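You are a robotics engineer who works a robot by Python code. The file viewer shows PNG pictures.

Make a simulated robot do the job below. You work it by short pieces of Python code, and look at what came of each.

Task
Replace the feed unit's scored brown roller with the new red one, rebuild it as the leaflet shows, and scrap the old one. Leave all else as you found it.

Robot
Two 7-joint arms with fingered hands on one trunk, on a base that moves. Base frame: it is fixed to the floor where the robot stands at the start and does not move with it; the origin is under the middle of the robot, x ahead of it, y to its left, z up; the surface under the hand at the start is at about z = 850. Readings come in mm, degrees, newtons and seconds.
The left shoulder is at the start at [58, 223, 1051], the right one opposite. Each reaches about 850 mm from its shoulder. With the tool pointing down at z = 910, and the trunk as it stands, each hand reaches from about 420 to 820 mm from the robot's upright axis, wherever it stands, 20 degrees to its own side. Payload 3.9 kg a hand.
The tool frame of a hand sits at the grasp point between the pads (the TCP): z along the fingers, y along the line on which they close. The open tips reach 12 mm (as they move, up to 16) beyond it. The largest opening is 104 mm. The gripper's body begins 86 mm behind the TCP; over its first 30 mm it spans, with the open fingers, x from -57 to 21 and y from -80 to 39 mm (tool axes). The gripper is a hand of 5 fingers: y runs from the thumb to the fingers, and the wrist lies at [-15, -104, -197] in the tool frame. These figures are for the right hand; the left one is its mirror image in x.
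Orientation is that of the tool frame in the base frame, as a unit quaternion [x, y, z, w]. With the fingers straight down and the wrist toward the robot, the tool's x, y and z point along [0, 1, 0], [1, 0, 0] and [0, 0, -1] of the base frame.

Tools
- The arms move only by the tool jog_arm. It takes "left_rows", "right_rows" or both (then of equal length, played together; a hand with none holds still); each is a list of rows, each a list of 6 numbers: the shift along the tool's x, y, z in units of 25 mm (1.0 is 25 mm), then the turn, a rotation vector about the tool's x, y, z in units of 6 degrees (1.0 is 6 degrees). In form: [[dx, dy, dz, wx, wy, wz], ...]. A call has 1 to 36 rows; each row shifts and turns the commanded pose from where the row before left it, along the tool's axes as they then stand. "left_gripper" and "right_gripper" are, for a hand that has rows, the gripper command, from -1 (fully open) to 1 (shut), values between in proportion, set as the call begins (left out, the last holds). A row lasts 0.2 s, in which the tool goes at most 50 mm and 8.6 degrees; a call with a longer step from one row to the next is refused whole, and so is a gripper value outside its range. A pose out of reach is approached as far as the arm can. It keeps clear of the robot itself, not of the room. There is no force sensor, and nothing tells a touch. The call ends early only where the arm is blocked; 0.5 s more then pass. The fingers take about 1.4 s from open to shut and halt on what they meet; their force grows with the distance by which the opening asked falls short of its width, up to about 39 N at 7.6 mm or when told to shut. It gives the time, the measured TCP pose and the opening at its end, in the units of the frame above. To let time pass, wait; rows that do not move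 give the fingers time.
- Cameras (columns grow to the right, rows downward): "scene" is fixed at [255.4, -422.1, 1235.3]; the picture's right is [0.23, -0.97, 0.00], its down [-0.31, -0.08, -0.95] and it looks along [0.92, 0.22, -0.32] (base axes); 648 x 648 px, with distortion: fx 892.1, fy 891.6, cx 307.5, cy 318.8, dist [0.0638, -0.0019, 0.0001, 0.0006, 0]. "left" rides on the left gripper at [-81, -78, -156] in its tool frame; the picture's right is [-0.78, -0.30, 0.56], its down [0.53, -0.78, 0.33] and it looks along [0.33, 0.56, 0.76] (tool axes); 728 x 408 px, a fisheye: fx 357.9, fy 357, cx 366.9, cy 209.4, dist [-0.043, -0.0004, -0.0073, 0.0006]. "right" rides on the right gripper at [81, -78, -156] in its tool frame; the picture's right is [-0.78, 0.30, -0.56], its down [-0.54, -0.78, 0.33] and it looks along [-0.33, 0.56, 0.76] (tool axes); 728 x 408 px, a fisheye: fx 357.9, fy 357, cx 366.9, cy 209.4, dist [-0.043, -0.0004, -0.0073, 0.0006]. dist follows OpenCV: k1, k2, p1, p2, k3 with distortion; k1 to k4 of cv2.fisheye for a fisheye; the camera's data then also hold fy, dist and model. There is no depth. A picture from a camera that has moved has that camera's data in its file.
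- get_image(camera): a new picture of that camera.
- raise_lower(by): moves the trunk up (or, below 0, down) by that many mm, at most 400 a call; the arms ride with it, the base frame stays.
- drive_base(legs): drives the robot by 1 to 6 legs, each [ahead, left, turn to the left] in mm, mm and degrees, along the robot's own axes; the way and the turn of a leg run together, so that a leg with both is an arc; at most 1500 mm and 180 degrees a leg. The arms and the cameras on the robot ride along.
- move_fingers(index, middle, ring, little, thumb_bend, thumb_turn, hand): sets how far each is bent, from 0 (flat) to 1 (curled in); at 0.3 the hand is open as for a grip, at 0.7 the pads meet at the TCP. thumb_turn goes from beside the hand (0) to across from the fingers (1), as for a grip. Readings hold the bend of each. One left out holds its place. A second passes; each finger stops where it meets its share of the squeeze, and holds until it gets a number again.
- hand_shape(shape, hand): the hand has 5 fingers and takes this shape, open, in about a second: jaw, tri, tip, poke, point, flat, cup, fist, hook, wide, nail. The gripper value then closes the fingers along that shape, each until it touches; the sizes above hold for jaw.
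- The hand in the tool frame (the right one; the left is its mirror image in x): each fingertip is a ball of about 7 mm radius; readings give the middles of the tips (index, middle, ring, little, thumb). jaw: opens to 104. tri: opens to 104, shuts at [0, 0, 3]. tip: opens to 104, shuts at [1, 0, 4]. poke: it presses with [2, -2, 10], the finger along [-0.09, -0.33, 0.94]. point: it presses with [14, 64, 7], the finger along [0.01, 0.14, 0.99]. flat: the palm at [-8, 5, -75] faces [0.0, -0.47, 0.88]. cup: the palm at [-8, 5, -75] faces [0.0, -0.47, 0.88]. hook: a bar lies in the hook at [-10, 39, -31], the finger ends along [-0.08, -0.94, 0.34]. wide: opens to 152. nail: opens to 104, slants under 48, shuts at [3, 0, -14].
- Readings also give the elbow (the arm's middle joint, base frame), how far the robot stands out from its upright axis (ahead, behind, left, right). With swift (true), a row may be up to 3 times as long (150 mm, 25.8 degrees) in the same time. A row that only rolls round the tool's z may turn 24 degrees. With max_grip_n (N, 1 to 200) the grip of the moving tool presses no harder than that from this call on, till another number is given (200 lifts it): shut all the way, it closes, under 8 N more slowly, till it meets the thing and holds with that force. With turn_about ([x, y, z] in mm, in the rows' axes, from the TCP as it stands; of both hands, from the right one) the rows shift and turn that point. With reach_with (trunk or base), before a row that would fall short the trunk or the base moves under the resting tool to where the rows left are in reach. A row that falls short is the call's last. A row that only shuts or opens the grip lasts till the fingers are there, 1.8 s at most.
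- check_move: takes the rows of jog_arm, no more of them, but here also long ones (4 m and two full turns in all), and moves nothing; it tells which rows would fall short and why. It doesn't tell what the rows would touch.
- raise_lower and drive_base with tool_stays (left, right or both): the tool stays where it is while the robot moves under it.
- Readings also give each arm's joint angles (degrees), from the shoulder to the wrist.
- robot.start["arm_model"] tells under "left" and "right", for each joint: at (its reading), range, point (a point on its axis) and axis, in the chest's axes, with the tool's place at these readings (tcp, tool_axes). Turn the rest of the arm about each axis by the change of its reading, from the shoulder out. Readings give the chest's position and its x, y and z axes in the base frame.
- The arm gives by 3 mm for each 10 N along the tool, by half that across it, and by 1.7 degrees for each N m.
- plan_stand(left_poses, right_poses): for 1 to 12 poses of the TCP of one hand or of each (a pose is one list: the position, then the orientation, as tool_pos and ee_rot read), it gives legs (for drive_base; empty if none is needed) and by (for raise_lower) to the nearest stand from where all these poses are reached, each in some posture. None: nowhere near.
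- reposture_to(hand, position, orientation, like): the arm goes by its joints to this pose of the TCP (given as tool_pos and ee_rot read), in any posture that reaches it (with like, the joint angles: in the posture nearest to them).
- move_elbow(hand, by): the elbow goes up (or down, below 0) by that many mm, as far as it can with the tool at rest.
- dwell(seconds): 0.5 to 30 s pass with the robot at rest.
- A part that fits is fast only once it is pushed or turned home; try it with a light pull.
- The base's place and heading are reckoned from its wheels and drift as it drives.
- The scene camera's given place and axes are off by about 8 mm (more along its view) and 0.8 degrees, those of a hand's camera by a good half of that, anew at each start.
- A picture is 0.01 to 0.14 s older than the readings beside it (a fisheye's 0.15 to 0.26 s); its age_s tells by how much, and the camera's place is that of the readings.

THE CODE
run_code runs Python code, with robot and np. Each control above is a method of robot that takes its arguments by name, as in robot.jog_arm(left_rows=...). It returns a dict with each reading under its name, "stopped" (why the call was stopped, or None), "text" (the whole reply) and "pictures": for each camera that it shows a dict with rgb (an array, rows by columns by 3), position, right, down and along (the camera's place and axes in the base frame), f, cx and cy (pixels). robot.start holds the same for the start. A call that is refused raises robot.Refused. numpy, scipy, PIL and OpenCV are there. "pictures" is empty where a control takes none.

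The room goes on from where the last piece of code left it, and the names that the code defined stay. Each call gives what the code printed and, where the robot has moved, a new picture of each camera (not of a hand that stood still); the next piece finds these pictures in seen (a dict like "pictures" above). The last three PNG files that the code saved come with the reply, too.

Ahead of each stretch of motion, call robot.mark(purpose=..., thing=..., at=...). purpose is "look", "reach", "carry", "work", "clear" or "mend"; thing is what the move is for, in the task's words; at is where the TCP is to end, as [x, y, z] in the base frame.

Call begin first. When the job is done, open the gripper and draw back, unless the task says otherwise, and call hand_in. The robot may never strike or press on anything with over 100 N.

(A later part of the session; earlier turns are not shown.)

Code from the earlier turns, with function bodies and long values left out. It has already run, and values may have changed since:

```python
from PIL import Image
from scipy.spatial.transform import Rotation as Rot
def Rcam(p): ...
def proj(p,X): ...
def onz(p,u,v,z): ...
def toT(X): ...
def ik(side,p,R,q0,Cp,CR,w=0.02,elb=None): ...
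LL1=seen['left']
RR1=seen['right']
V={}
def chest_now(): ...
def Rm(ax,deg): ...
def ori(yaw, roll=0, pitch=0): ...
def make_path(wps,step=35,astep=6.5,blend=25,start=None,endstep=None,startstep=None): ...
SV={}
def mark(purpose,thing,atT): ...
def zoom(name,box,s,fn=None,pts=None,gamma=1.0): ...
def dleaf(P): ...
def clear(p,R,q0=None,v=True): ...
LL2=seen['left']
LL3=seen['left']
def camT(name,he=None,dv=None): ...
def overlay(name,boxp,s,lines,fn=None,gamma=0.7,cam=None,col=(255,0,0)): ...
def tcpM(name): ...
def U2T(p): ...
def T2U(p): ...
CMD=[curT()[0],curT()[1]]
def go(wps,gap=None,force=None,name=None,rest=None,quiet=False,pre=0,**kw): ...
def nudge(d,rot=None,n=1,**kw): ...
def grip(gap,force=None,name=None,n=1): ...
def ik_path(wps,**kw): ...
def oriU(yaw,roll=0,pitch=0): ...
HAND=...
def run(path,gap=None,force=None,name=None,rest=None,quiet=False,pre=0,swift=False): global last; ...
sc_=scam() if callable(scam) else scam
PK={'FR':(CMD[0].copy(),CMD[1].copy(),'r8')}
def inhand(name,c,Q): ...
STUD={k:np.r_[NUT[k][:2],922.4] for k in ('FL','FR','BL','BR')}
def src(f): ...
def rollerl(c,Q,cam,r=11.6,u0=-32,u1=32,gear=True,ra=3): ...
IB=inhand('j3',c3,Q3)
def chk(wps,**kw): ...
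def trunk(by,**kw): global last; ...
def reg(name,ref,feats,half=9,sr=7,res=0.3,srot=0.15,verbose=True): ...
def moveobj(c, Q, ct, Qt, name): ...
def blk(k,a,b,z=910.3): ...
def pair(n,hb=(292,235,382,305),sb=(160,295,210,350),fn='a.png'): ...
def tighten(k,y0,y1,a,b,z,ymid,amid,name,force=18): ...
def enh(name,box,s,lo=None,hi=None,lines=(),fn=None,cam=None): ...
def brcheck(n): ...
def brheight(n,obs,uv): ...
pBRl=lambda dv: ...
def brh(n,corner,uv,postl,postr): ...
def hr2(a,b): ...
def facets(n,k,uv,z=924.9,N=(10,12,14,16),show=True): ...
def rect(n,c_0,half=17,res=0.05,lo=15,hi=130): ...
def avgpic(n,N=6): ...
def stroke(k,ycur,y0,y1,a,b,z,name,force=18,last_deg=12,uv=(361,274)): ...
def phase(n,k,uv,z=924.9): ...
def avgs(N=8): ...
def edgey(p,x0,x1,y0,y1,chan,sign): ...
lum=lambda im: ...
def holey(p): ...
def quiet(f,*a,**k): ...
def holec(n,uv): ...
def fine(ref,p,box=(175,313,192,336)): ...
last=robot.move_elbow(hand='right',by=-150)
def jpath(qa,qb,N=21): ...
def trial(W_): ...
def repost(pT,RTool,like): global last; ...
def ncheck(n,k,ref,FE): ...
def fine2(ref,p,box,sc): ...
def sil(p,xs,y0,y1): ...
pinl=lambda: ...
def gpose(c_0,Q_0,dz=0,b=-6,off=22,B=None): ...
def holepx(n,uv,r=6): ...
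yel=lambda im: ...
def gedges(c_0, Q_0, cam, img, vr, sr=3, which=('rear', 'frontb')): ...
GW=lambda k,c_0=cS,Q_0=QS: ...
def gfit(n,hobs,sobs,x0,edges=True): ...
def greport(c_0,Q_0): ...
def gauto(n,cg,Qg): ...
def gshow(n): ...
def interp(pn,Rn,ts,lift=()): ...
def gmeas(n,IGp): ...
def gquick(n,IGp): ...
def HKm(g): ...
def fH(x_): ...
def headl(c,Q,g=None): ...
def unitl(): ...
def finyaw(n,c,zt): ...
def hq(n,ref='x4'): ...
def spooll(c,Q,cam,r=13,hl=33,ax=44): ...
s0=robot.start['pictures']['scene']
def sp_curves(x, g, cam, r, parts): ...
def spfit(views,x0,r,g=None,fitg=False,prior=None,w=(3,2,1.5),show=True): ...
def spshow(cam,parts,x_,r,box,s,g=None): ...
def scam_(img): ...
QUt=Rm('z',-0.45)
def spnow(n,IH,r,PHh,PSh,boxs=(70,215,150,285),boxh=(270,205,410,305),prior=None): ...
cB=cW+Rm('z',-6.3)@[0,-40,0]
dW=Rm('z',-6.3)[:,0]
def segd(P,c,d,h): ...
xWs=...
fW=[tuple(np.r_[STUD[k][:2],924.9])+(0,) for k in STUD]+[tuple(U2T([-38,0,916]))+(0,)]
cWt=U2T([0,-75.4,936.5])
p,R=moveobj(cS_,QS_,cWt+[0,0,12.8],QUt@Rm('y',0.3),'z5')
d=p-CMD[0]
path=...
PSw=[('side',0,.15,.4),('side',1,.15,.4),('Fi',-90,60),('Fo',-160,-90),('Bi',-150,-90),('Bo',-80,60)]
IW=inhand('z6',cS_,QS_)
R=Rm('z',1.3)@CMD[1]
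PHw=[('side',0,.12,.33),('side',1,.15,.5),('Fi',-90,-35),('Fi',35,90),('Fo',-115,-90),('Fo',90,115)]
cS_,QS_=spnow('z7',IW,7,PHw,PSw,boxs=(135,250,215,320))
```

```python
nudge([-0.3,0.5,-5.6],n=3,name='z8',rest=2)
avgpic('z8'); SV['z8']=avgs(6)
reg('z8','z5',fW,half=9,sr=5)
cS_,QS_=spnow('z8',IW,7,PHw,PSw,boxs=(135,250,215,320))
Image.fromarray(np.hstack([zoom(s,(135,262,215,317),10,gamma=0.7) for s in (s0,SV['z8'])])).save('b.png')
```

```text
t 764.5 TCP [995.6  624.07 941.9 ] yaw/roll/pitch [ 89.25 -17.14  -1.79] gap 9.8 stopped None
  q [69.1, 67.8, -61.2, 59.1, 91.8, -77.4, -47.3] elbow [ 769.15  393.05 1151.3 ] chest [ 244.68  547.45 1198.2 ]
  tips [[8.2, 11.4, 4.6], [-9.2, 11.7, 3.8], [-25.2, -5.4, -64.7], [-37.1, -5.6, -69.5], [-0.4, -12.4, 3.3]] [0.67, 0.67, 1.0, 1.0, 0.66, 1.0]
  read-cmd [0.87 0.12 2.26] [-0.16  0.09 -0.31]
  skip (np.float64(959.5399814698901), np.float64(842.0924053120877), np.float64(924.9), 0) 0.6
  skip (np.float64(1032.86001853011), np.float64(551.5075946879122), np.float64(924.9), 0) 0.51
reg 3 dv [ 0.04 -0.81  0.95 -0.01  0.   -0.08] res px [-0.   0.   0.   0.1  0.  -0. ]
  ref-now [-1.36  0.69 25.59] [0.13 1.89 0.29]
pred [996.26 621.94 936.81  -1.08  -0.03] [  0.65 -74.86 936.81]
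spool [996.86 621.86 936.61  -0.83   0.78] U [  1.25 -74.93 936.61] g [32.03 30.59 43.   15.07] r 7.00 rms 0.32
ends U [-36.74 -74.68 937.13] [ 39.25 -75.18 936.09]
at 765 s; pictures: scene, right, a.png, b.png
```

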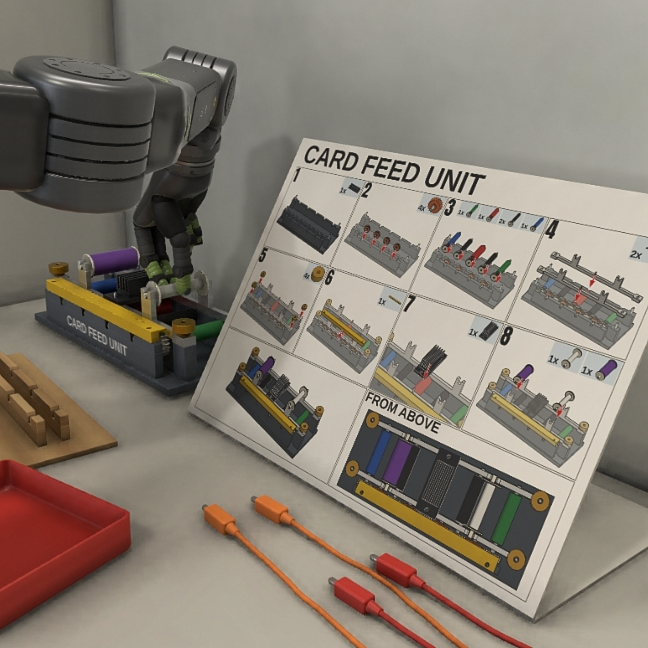

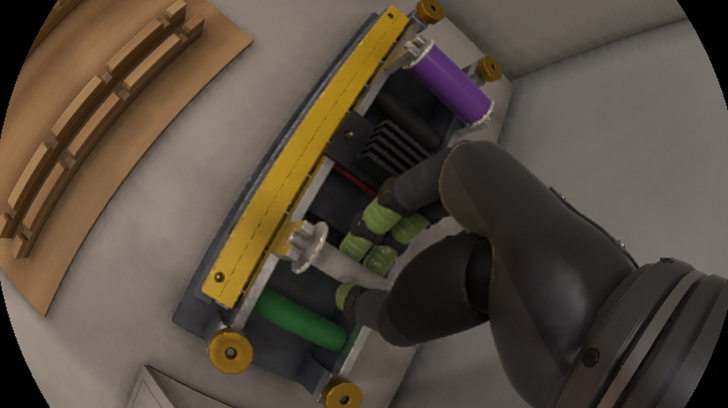

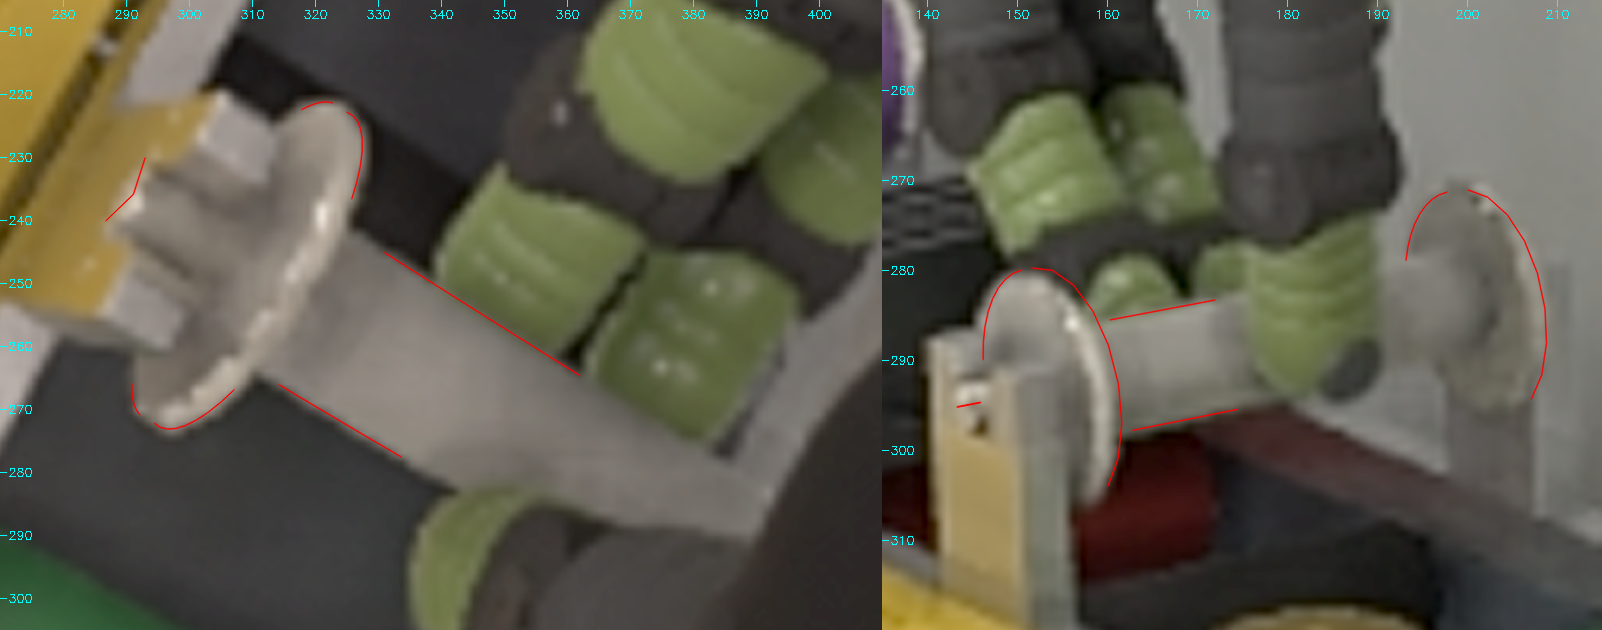

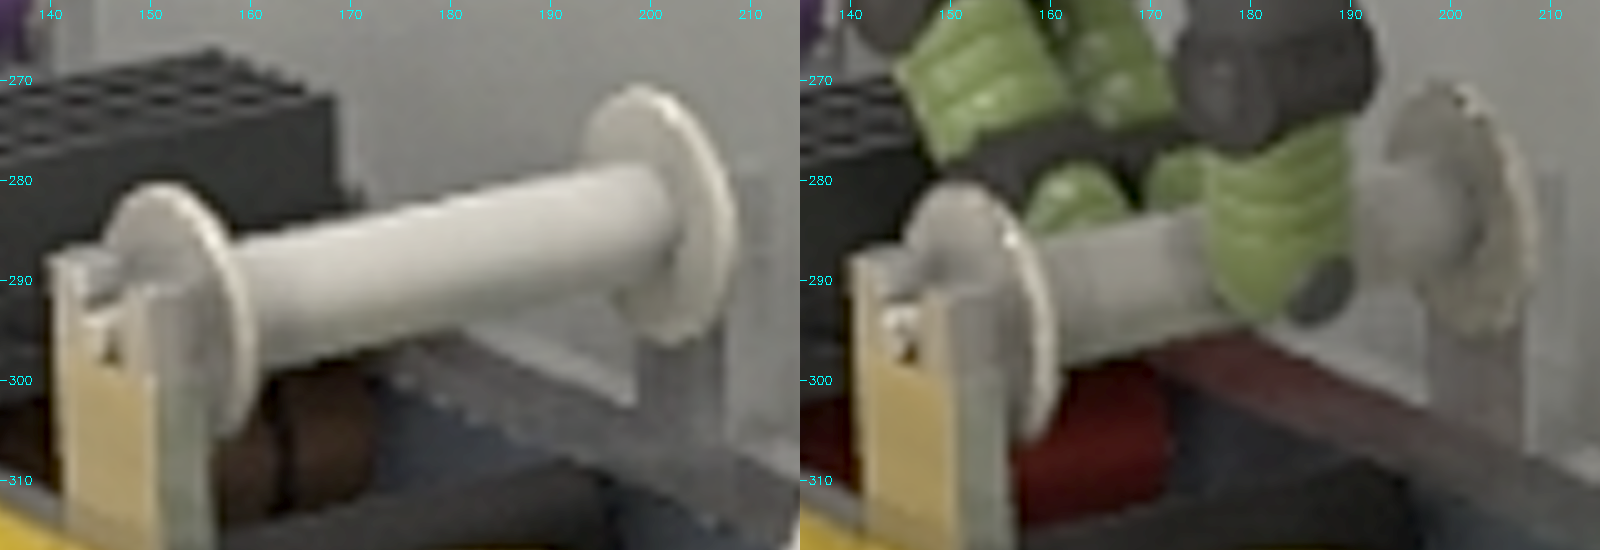

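```python
c,r_0=chest_now(); q,e,pts=ik('right',CMD[0],CMD[1],last['right_joint angles'],c,r_0); print(np.array(pts).round(0))
print(IB, PK['brown'])
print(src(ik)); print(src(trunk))
am=robot.start['arm_model']['right']; print([j['range'] for j in am['joints']] if 'joints' in am else am)
print(toT(last['chest position']),last.keys())
zoom(avgs(4),(0,330,330,648),3,fn='a.png');
```

```text
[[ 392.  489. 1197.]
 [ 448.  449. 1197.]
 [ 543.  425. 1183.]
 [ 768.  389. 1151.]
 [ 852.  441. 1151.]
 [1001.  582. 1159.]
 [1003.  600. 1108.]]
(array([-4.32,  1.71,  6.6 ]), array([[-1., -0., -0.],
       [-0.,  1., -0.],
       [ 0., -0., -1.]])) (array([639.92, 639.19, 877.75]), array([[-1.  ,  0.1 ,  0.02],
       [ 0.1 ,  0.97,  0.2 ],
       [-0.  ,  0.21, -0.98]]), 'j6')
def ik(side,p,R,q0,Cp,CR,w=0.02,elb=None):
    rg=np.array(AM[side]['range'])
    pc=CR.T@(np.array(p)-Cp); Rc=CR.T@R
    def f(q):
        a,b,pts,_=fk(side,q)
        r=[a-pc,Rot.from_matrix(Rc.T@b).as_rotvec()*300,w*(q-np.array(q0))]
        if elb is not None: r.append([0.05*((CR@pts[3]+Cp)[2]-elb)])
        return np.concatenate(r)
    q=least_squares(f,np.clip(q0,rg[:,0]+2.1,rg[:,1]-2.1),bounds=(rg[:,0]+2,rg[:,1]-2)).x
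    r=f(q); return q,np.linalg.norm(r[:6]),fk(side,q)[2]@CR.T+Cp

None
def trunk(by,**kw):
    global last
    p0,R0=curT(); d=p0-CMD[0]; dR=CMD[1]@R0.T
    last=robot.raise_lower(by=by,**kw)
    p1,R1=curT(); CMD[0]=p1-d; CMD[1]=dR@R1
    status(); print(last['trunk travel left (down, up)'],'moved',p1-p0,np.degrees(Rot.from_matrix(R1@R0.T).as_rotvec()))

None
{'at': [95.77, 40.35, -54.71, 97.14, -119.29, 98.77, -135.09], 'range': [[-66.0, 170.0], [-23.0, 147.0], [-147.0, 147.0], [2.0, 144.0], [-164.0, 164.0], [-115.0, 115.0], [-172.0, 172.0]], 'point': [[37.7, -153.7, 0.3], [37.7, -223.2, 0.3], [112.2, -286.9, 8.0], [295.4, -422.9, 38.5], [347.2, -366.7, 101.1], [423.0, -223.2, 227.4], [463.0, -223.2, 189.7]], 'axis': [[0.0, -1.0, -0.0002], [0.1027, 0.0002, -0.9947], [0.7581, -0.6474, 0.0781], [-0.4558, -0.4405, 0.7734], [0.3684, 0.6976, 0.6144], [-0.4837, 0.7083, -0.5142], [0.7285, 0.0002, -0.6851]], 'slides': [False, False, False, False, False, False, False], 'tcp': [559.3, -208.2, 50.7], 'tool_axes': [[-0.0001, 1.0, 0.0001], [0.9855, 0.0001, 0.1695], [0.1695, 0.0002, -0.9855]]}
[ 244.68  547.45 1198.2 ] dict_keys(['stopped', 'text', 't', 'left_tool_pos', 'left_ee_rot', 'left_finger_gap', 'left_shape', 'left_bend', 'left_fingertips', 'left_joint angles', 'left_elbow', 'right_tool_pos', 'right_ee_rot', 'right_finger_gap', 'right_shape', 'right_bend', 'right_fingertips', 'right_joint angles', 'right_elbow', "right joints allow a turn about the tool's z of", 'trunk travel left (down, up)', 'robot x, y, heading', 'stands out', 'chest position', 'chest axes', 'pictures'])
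at 765 s; pictures: a.png
```

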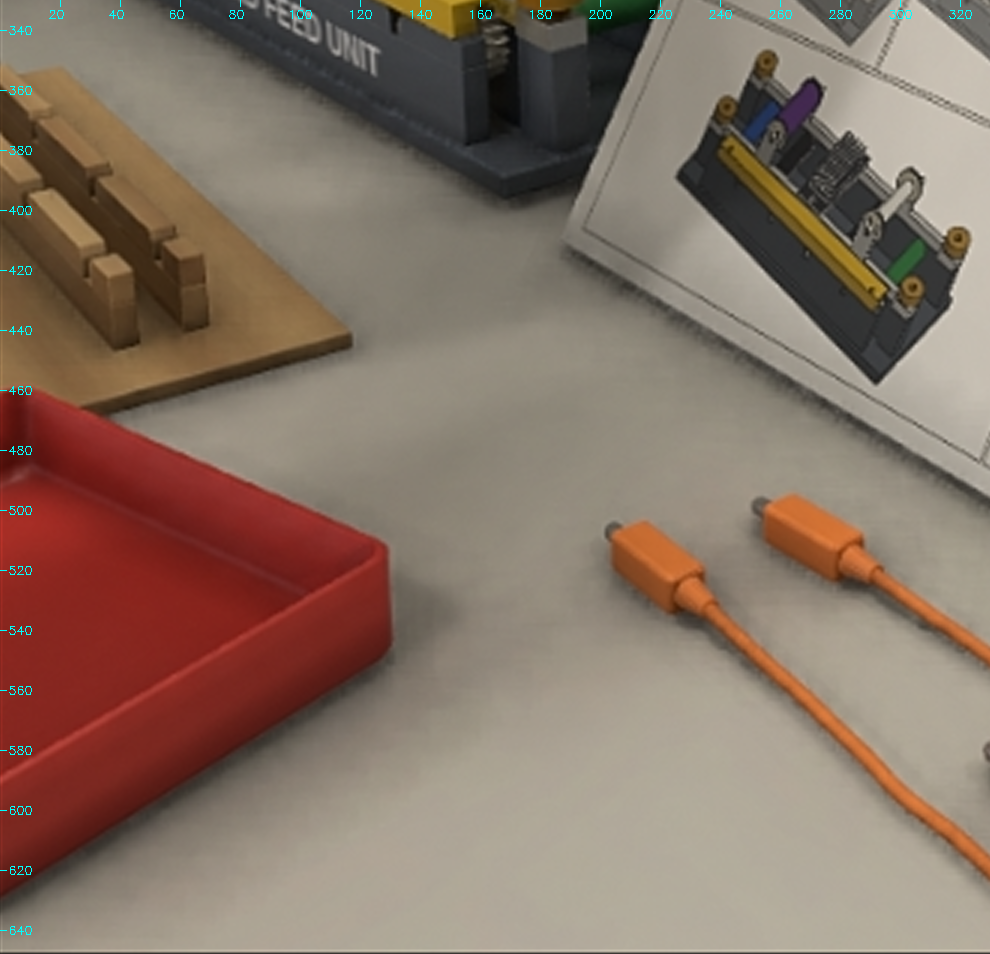

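```python
print(sc_['position'])
print(onz(sc_,127,511,880),onz(sc_,10,460,880),onz(sc_,0,589,880),onz(sc_,130,549,850),onz(sc_,103,529,853),onz(sc_,8,487,853))
best=[]
for n in V:
    try:
        cam=camT(n); uv=proj(cam,[[665,372,860]])[0]; d=(np.array([665,372,860])-cam['position'])@Rcam(cam)
        if d[2]>0 and 40<uv[0]<690 and 30<uv[1]<380: best.append((n,uv.round(0),round(np.linalg.norm(d))))
    except Exception as e: pass
print(best)
Image.fromarray(np.vstack([np.hstack([LL1['rgb'],RR1['rgb']]),np.hstack([LL2['rgb'],LL3['rgb']])])).save('a.png')
c,r_0=chest_now()
for yaw in (30,60,84,103,120):
  for roll,pitch in ((0,0),(-15,0),(15,0),(0,15),(0,-15)):
    R=ori(yaw,roll,pitch); q,e,pts=ik('right',[670,385,875],R,[40,90,-70,138,45,-44,37],c,r_0)
    print(yaw,roll,pitch,q.round(0),'err %.1f'%e,pts[3].round(0))
```

```text
[ 464.19 -202.67 1232.76]
[753.2  323.92 880.  ] [721.65 456.4  880.  ] [643.83 293.96 880.  ] [751.81 319.96 850.  ] [747.85 353.17 853.  ] [720.04 462.28 853.  ]
[]
30 0 0 [  71.  145. -127.  142.    9.  -21.   70.] err 14.5 [ 468.  130. 1274.]
30 -15 0 [  45.  126. -110.  142.   -2.  -37.   95.] err 43.6 [ 601.  185. 1320.]
30 15 0 [  49.  134. -129.  137.  -81.  -29.  170.] err 0.1 [ 553.  168. 1332.]
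30 0 15 [  57.  136. -112.  140.   46.  -19.   54.] err 0.0 [ 533.  155. 1317.]
30 0 -15 [  73.  145. -144.  142.  -52.  -32.  112.] err 20.7 [ 462.  127. 1262.]
60 0 0 [  55.  138. -118.  136.   37.    3.   28.] err 0.0 [ 527.  157. 1325.]
60 -15 0 [  46.  132. -106.  142.   23.  -18.   48.] err 6.0 [ 571.  179. 1338.]
60 15 0 [  56.  135. -127.  127.   39.   27.   26.] err 0.0 [ 537.  156. 1316.]
60 0 15 [ 25. 128. -99. 129.  39.  18.  46.] err 0.0 [ 623.  229. 1367.]
60 0 -15 [  21.  123. -116.  140.  -78.  -50.  135.] err 0.0 [ 644.  232. 1347.]
84 0 0 [  33.  129. -105.  129.   29.   21.   25.] err 0.0 [ 604.  209. 1359.]
84 -15 0 [ 19. 129. -89. 136.  34.   3.  28.] err 0.0 [ 632.  247. 1380.]
84 15 0 [  42.  127. -118.  120.   30.   40.   20.] err 0.0 [ 597.  187. 1328.]
84 0 15 [ 15. 124. -92. 120.  23.  35.  45.] err 0.0 [ 656.  252. 1358.]
84 0 -15 [  56.  139. -121.  136.   24.    9.   10.] err 0.0 [ 520.  154. 1322.]
103 0 0 [ 20. 126. -95. 124.  18.  31.  25.] err 0.0 [ 639.  240. 1364.]
103 -15 0 [  69.  130. -106.  131.  104.  -45.  -62.] err 0.0 [ 555.  146. 1265.]
103 15 0 [  33.  123. -109.  116.   21.   47.   15.] err 0.0 [ 628.  209. 1331.]
103 0 15 [ 10. 121. -85. 114.  11.  45.  43.] err 0.0 [ 674.  262. 1346.]
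103 0 -15 [  39.  132. -109.  133.   20.   16.    7.] err 0.0 [ 582.  193. 1354.]
120 0 0 [ 11. 124. -85. 121.   7.  37.  25.] err 0.0 [ 661.  262. 1363.]
120 -15 0 [  70.  125. -104.  126.  110.  -55.  -77.] err 0.0 [ 583.  155. 1255.]
120 15 0 [  26.  121. -101.  114.   12.   50.   11.] err 0.0 [ 647.  226. 1333.]
120 0 15 [  6. 118. -78. 110.   1.  53.  40.] err 0.0 [ 687.  269. 1334.]
120 0 -15 [ 24. 129. -96. 131.  12.  20.   8.] err 0.0 [ 623.  231. 1371.]
at 765 s; pictures: a.png
```

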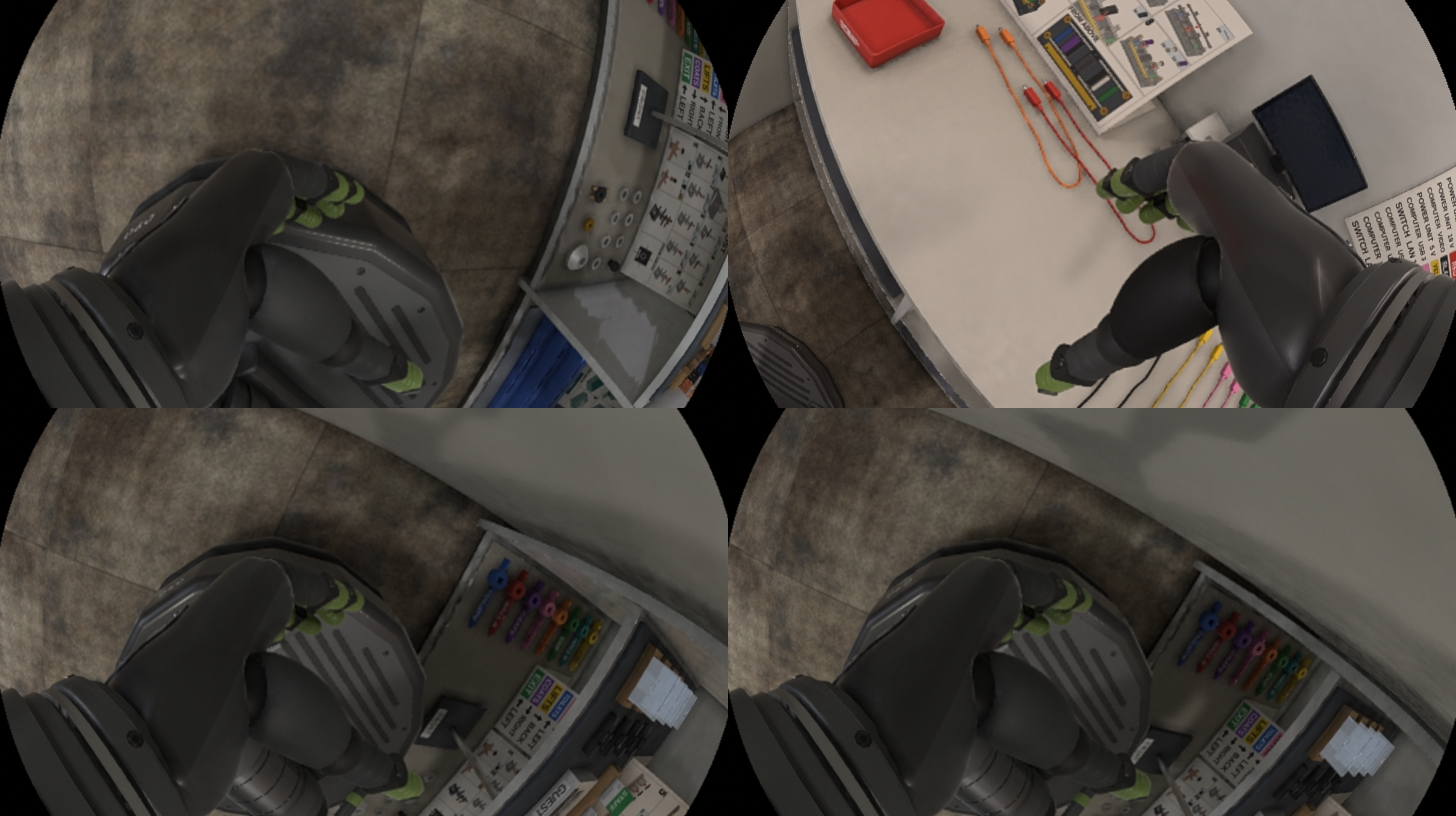

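```python
def simpath(start,wps,q,dz=0,v=True):
    c,r_0=chest_now(); c=c+[0,0,dz]; path=make_path(wps,start=start); Q=[];E=[];dl=1e9
    for p,R in path:
        q,e,pts=ik('right',p,R,list(q),c,r_0); Q.append(q); E.append(e)
        H=HAND[:,:3]@R.T+p; fa=np.linspace(pts[3],pts[5],10); dl=min(dl,(dleaf(H)-HAND[:,3]).min(),(dleaf(fa)-np.linspace(68,50,10)).min())
        if v: print(p.round(0),q.round(0),'%.1f'%e,pts[3].round(0))
    print('leaf',round(dl),'max err',round(max(E),1)); return q
RBr=Rm('z',-6.3)@ori(90,-12); pB=cB-4.3*dW-RBr@[0,0,5.5]
q_=clear(pB,RBr,[50,73,-66,131,60,-66,30])
cTr=np.array([668,375,0.])
Wt=[(pB+[5,0,45],RBr),((720,520,945),ori(95,-10)),((690,400,935),ori(103,-3)),((672,378,900),ori(103,0)),((672,378,872),ori(103,0))]
simpath((pB,RBr),Wt,q_)
```

```text
p [645.04 638.52 880.51] q [ 46.  84. -68. 138.  56. -56.  32.] err 0.0 elb [ 736.  293. 1166.] leaf hand 283 arm 242 wall 233
[647. 639. 894.] [ 47.  85. -67. 139.  59. -57.  30.] 0.0 [ 735.  291. 1171.]
[650. 636. 916.] [ 50.  87. -65. 140.  65. -59.  28.] 0.0 [ 732.  284. 1181.]
[663. 616. 929.] [ 51.  94. -64. 140.  72. -54.  20.] 0.0 [ 716.  259. 1207.]
[680. 587. 934.] [ 51. 102. -66. 138.  81. -48.   6.] 0.0 [ 692.  233. 1236.]
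[698. 558. 939.] [ 52. 109. -70. 136.  91. -44. -10.] 0.0 [ 668.  213. 1258.]
[713. 529. 943.] [ 55. 114. -74. 133. 102. -43. -26.] 0.0 [ 646.  196. 1270.]
[714. 497. 943.] [ 59. 120. -80. 131. 110. -43. -41.] 0.0 [ 617.  179. 1277.]
[706. 464. 940.] [ 64. 126. -88. 131. 117. -44. -55.] 0.0 [ 583.  160. 1278.]
[698. 431. 938.] [ 69. 132. -94. 130. 122. -48. -68.] 0.0 [ 549.  145. 1273.]
[689. 402. 930.] [ 73. 136. -99. 127. 125. -52. -79.] 0.0 [ 520.  135. 1264.]
[676. 383. 908.] [  76.  139. -107.  126.  126.  -51.  -86.] 0.0 [ 500.  129. 1252.]
[672. 378. 886.] [  78.  139. -113.  124.  125.  -50.  -90.] 0.0 [ 501.  128. 1241.]
[672. 378. 872.] [  80.  138. -115.  123.  124.  -48.  -90.] 0.0 [ 507.  128. 1235.]
leaf 203 max err 0.0
at 765 s; pictures: none, as the robot has not moved
```

```python
p1=CMD[0]-40*CMD[1][:,2]
mark('clear','white spool',p1)
go([(p1,None)],gap=38,pre=3,endstep=25,quiet=True)
RBr=Rm('z',-6.3)@ori(90,-14); pB=cB-3.5*dW-RBr@[0,0,5.0]
ph=pB-25*RBr[:,2]-np.array([-1,-1,3.3])
W=[((900,645,990),oriU(88,-16)),(ph-25*RBr[:,2]+[45,0,0],RBr),(ph,RBr)]
ik_path(W)
mark('reach','brown roller',pB)
go(W,name='A0',rest=4,startstep=25,endstep=6)
avgpic('A0'); SV['A0']=avgs(6)
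overlay('A0',(225,200,415,350),6,rollerl(cB,Rm('z',-6.3),camT('A0')),fn='a.png')
Image.fromarray(np.vstack([zoom(s,(30,235,230,400),6,gamma=0.7)[:750] for s in (s0,SV['A0'])])).save('b.png')
```

```text
13 rows; leaflet 102 wall 74 ikerr 0.0 end q [ 54.  83. -71. 138.  63. -61.  30.] elbow [ 741.  304. 1166.]
t 770.7 TCP [645.63 645.61 904.2 ] yaw/roll/pitch [ 83.5  -13.97   1.81] gap 37.2 stopped None
  q [50.8, 83.1, -66.3, 138.6, 63.3, -62.1, 30.0] elbow [ 740.96  306.21 1165.9 ] chest [ 244.41  548.36 1196.8 ]
  tips [[8.2, 26.5, 4.0], [-10.1, 26.6, 4.6], [-23.9, -7.5, -56.3], [-36.3, -8.9, -62.2], [-0.5, -27.1, 3.1]] [0.56, 0.55, 0.95, 0.96, 0.56, 1.0]
  read-cmd [-1.87  0.09  3.26] [-0.05  0.24 -0.01]
at 771 s; pictures: scene, right, a.png, b.png
```

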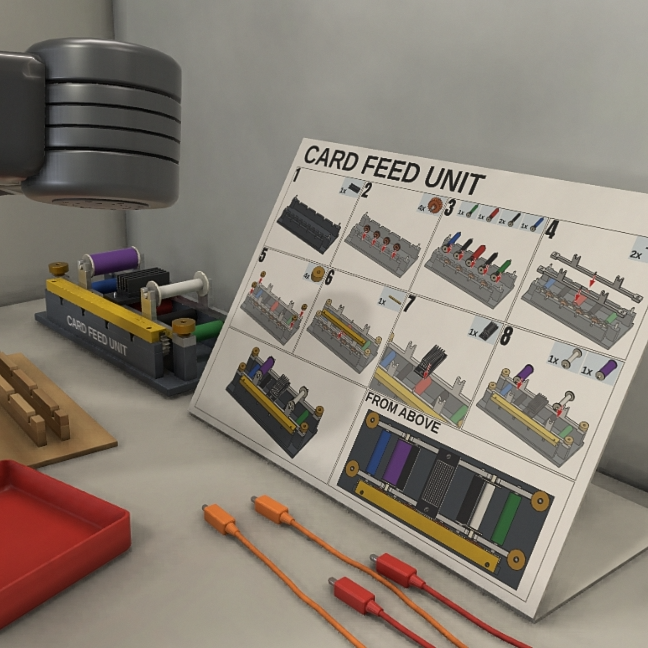

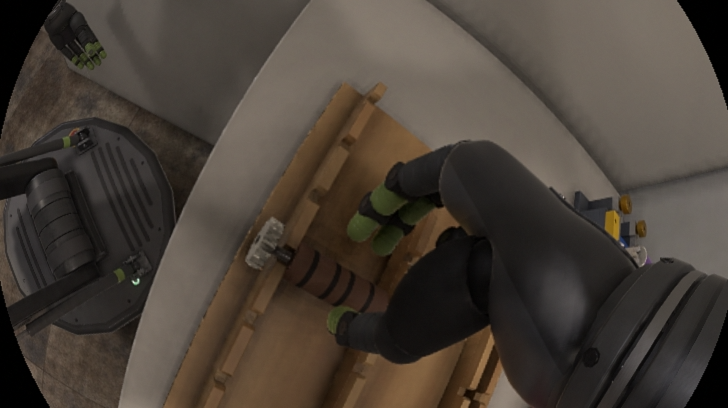

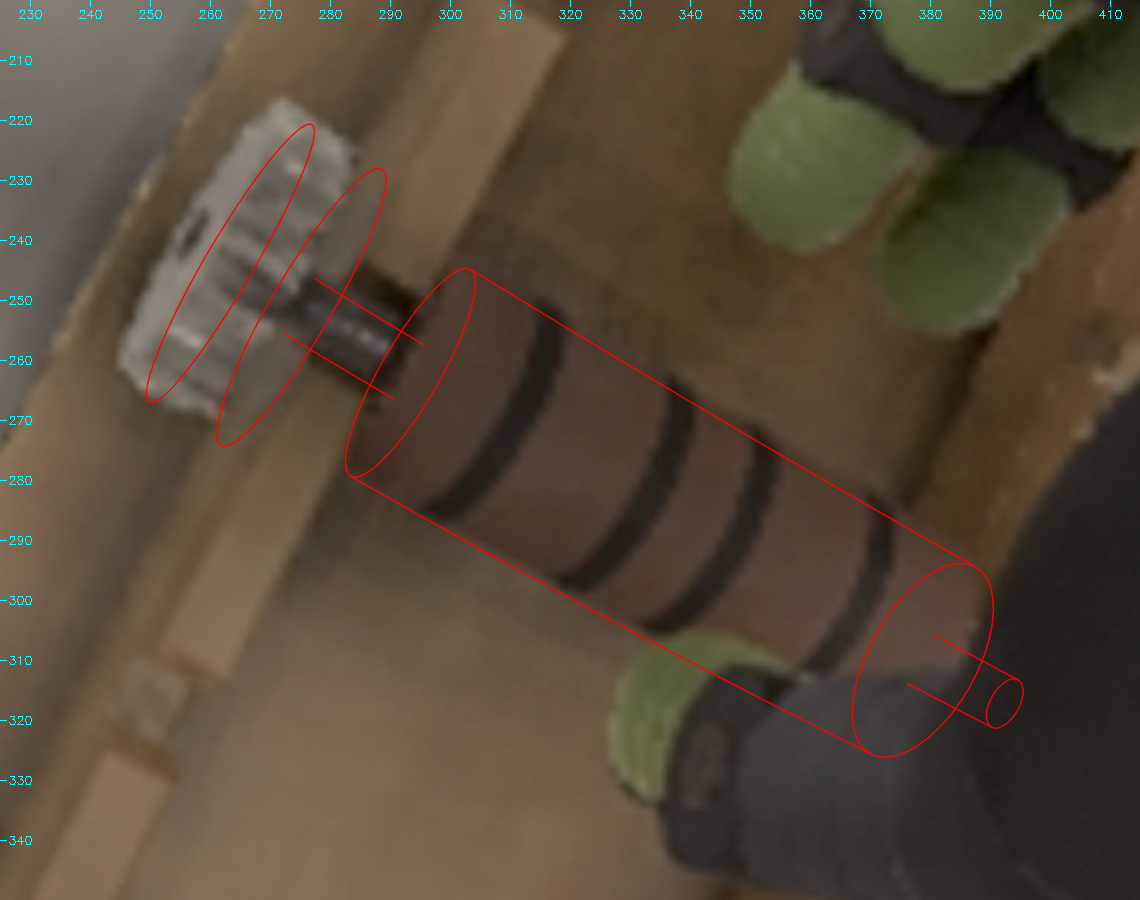

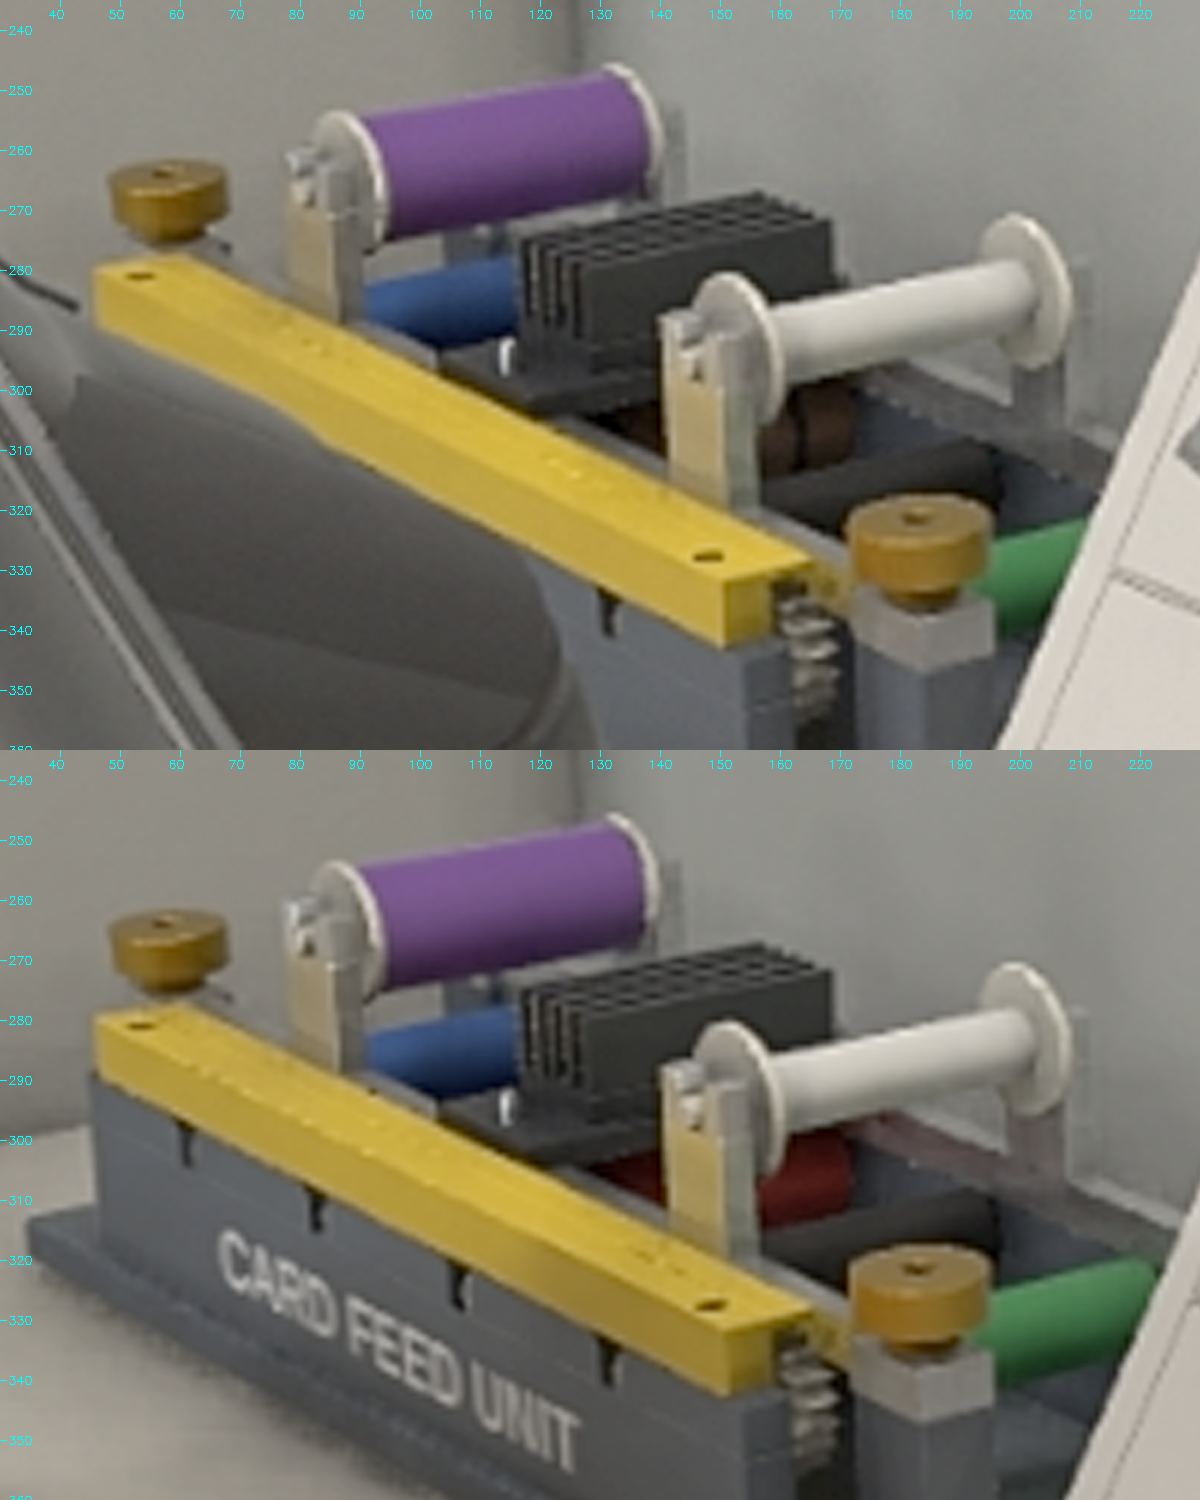

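```python
p_,R_=tcpM('A0'); cB2=cB+[0,0.4,0.3]; tgt=cB2-5*dW-R_@[0,0,4.5]; d=tgt-p_; print(d,R_.T@d)
go([(CMD[0]+d,None)],step=12,name='A1',rest=2)
avgpic('A1')
reg('A1','A0',[(322,190,881),(376,93,881),(345,87,854),(253,315,881),(218,382,881),(265,243,888),(315,272,886),(470,400,881)],half=8,sr=4)
print(inhand('A1',cB2,np.eye(3))[0])
overlay('A1',(235,190,415,340),6,rollerl(cB2,Rm('z',-6.3),camT('A1')),fn='a.png');
```

```text
[ -1.28  -6.66 -24.41] [ 0.44 -0.62 25.32]
t 772.3 TCP [645.64 640.   879.3 ] yaw/roll/pitch [ 83.5  -13.97   1.81] gap 37.2 stopped None
  q [47.3, 83.3, -68.7, 137.8, 58.2, -58.3, 30.9] elbow [ 739.37  300.1  1163.9 ] chest [ 244.41  548.36 1196.8 ]
  tips [[8.2, 26.5, 4.0], [-10.1, 26.6, 4.6], [-23.9, -7.5, -56.3], [-36.3, -8.9, -62.2], [-0.5, -27.1, 3.1]] [0.56, 0.55, 0.95, 0.96, 0.56, 1.0]
  read-cmd [-0.58  1.15  2.77] [-0.05  0.24 -0.01]
  skip (253, 315, 881) 0.77
  skip (265, 243, 888) 0.72
reg 6 dv [-1.9  -1.17  0.97  0.1  -0.13  0.02] res px [-0.1 -0.3 -0.1  0.   0.4 -0.1  0.4 -0.1 -0.6  0.9  0.1  0.1]
  ref-now [ 1.52  6.45 23.69] [-0.1   0.13 -0.02]
[-5.25 -0.01  5.23]
at 772 s; pictures: scene, right, a.png
```

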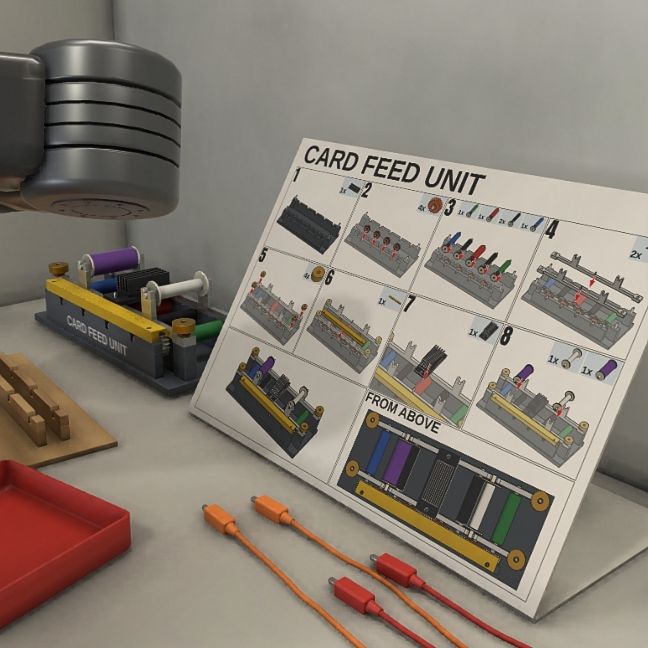

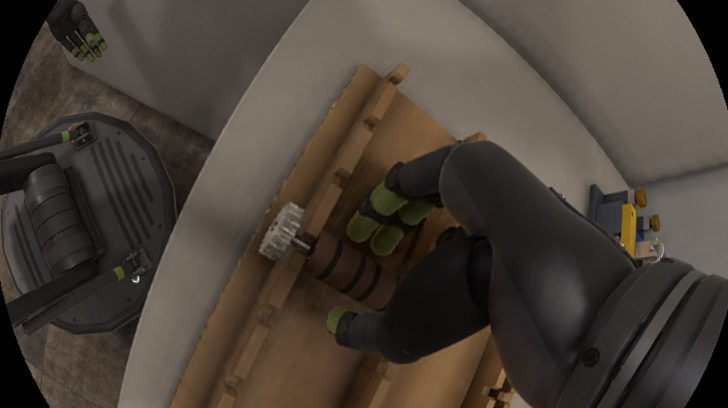

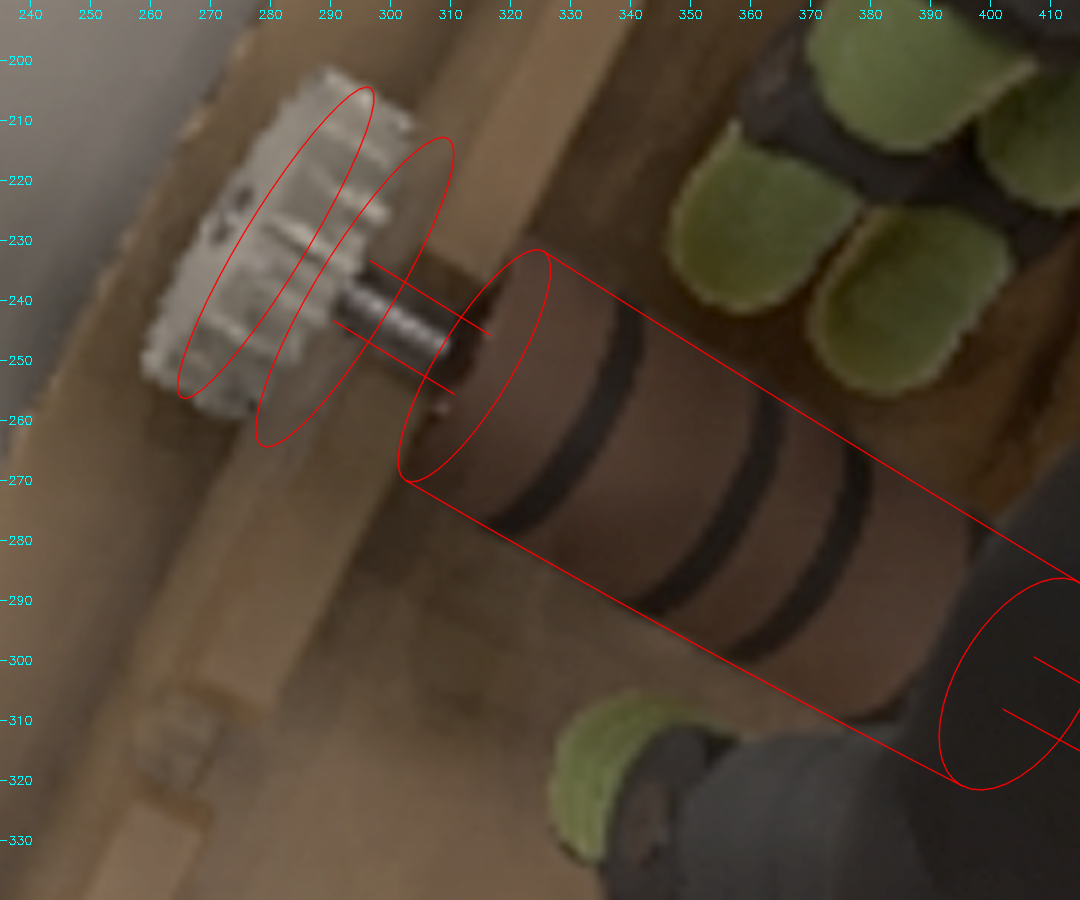

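```python
grip(17,22,'A2',n=3)
Wt=[(CMD[0]+[0,0,38],None),((725,530,940),ori(94,-12)),((700,410,938),ori(102,-4)),((676,382,908),ori(103,0))]
ik_path(Wt); chk(Wt)
overlay('A2',(235,190,415,340),5,rollerl(cB2,Rm('z',-6.3),camT('A2')),fn='a.png');
```

```text
t 774.1 TCP [645.78 639.98 879.2 ] yaw/roll/pitch [ 83.37 -13.99   1.93] gap 18.8 stopped None
  q [47.3, 83.4, -68.7, 137.8, 58.3, -58.2, 30.9] elbow [ 739.37  300.1  1163.9 ] chest [ 244.5   548.42 1196.8 ]
  tips [[9.2, 15.4, 3.7], [-9.1, 15.7, 3.1], [-24.6, -5.9, -63.4], [-35.5, -7.2, -68.6], [-0.1, -16.8, 2.1]] [0.63, 0.64, 1.0, 1.0, 0.61, 1.0]
  read-cmd [-0.44  1.12  2.67] [-0.08  0.34 -0.13]
12 rows; leaflet 198 wall 247 ikerr 0.0 end q [  77.  140. -107.  125.  126.  -53.  -87.] elbow [ 496.  129. 1247.]
12 every row is in reach
right fingertips at the last pose, as now bent (base frame): [[770.0, -54.0, 906.0], [786.0, -61.0, 907.0], [793.0, -88.0, 974.0], [803.0, -93.0, 979.0], [766.0, -88.0, 908.0]]
at 774 s; pictures: scene, right, a.png
```

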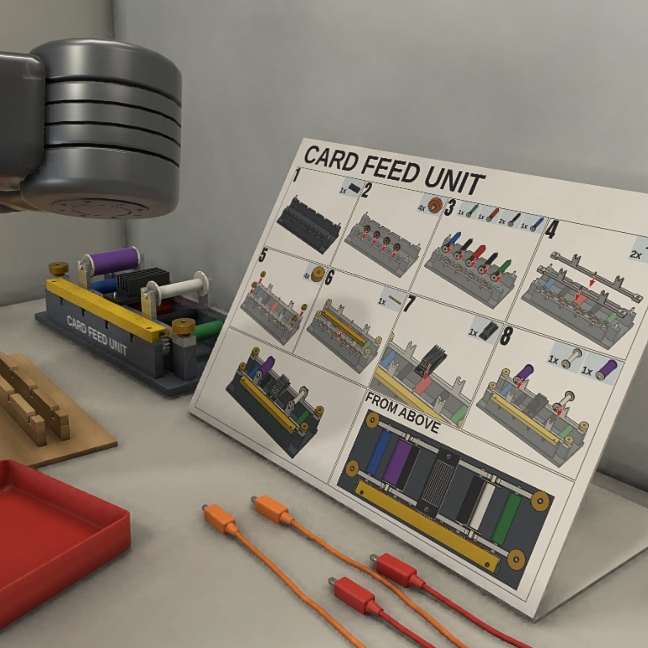

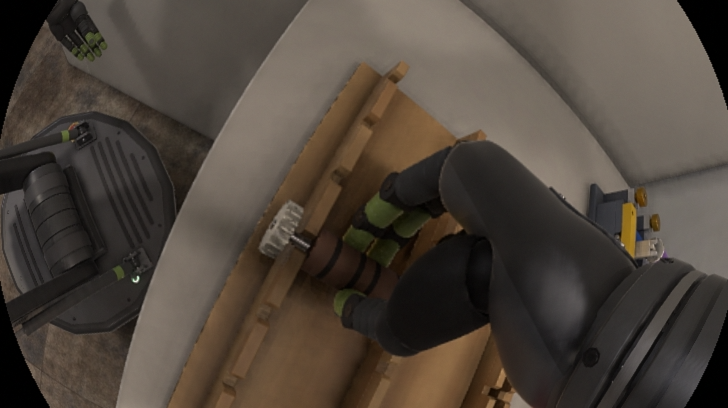

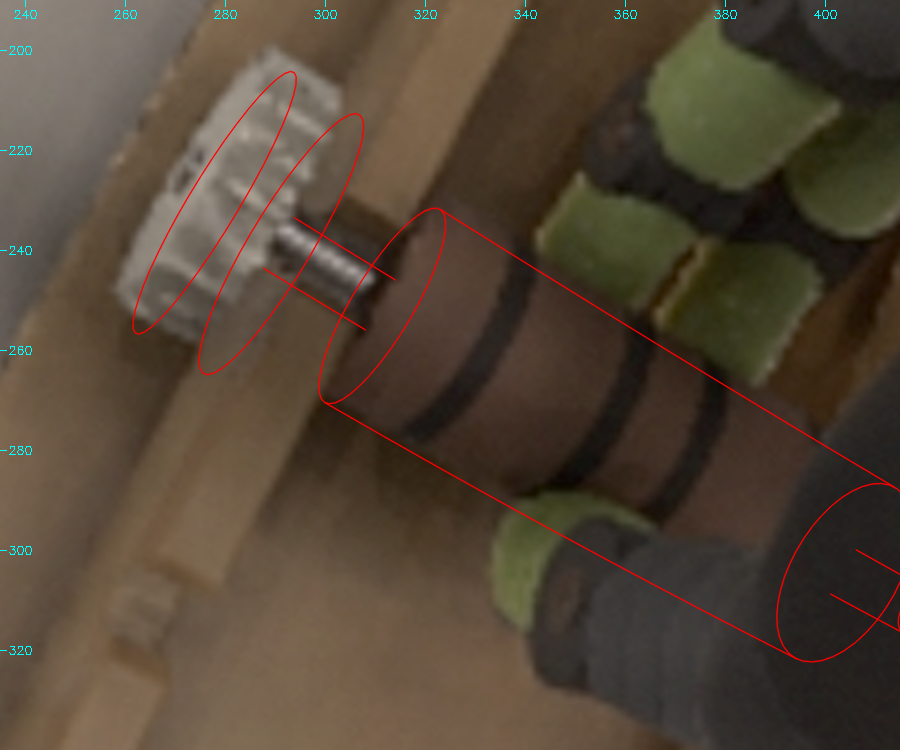

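```python
mark('carry','old brown roller',(672,378,872))
go(Wt,name='A3',rest=3,startstep=6,endstep=8)
avgpic('A3'); SV['A3']=avgs(4)
zoom('A3',(120,60,560,408),3,gamma=0.7,fn='a.png');
```

```text
t 777.8 TCP [674.12 384.55 910.7 ] yaw/roll/pitch [102.75   0.15  -0.06] gap 18.1 stopped None
  q [75.0, 139.7, -107.0, 125.7, 127.7, -50.6, -88.2] elbow [ 501.04  133.84 1260.6 ] chest [ 242.97  545.89 1198.5 ]
  tips [[8.6, 15.2, 4.3], [-8.4, 15.4, 4.4], [-25.0, -4.0, -65.5], [-36.5, -5.0, -70.7], [-0.3, -18.3, 2.7]] [0.64, 0.64, 1.0, 1.0, 0.62, 1.0]
  read-cmd [-1.88  2.55  2.7 ] [ 0.15 -0.06 -0.25]
at 778 s; pictures: scene, right, a.png
```

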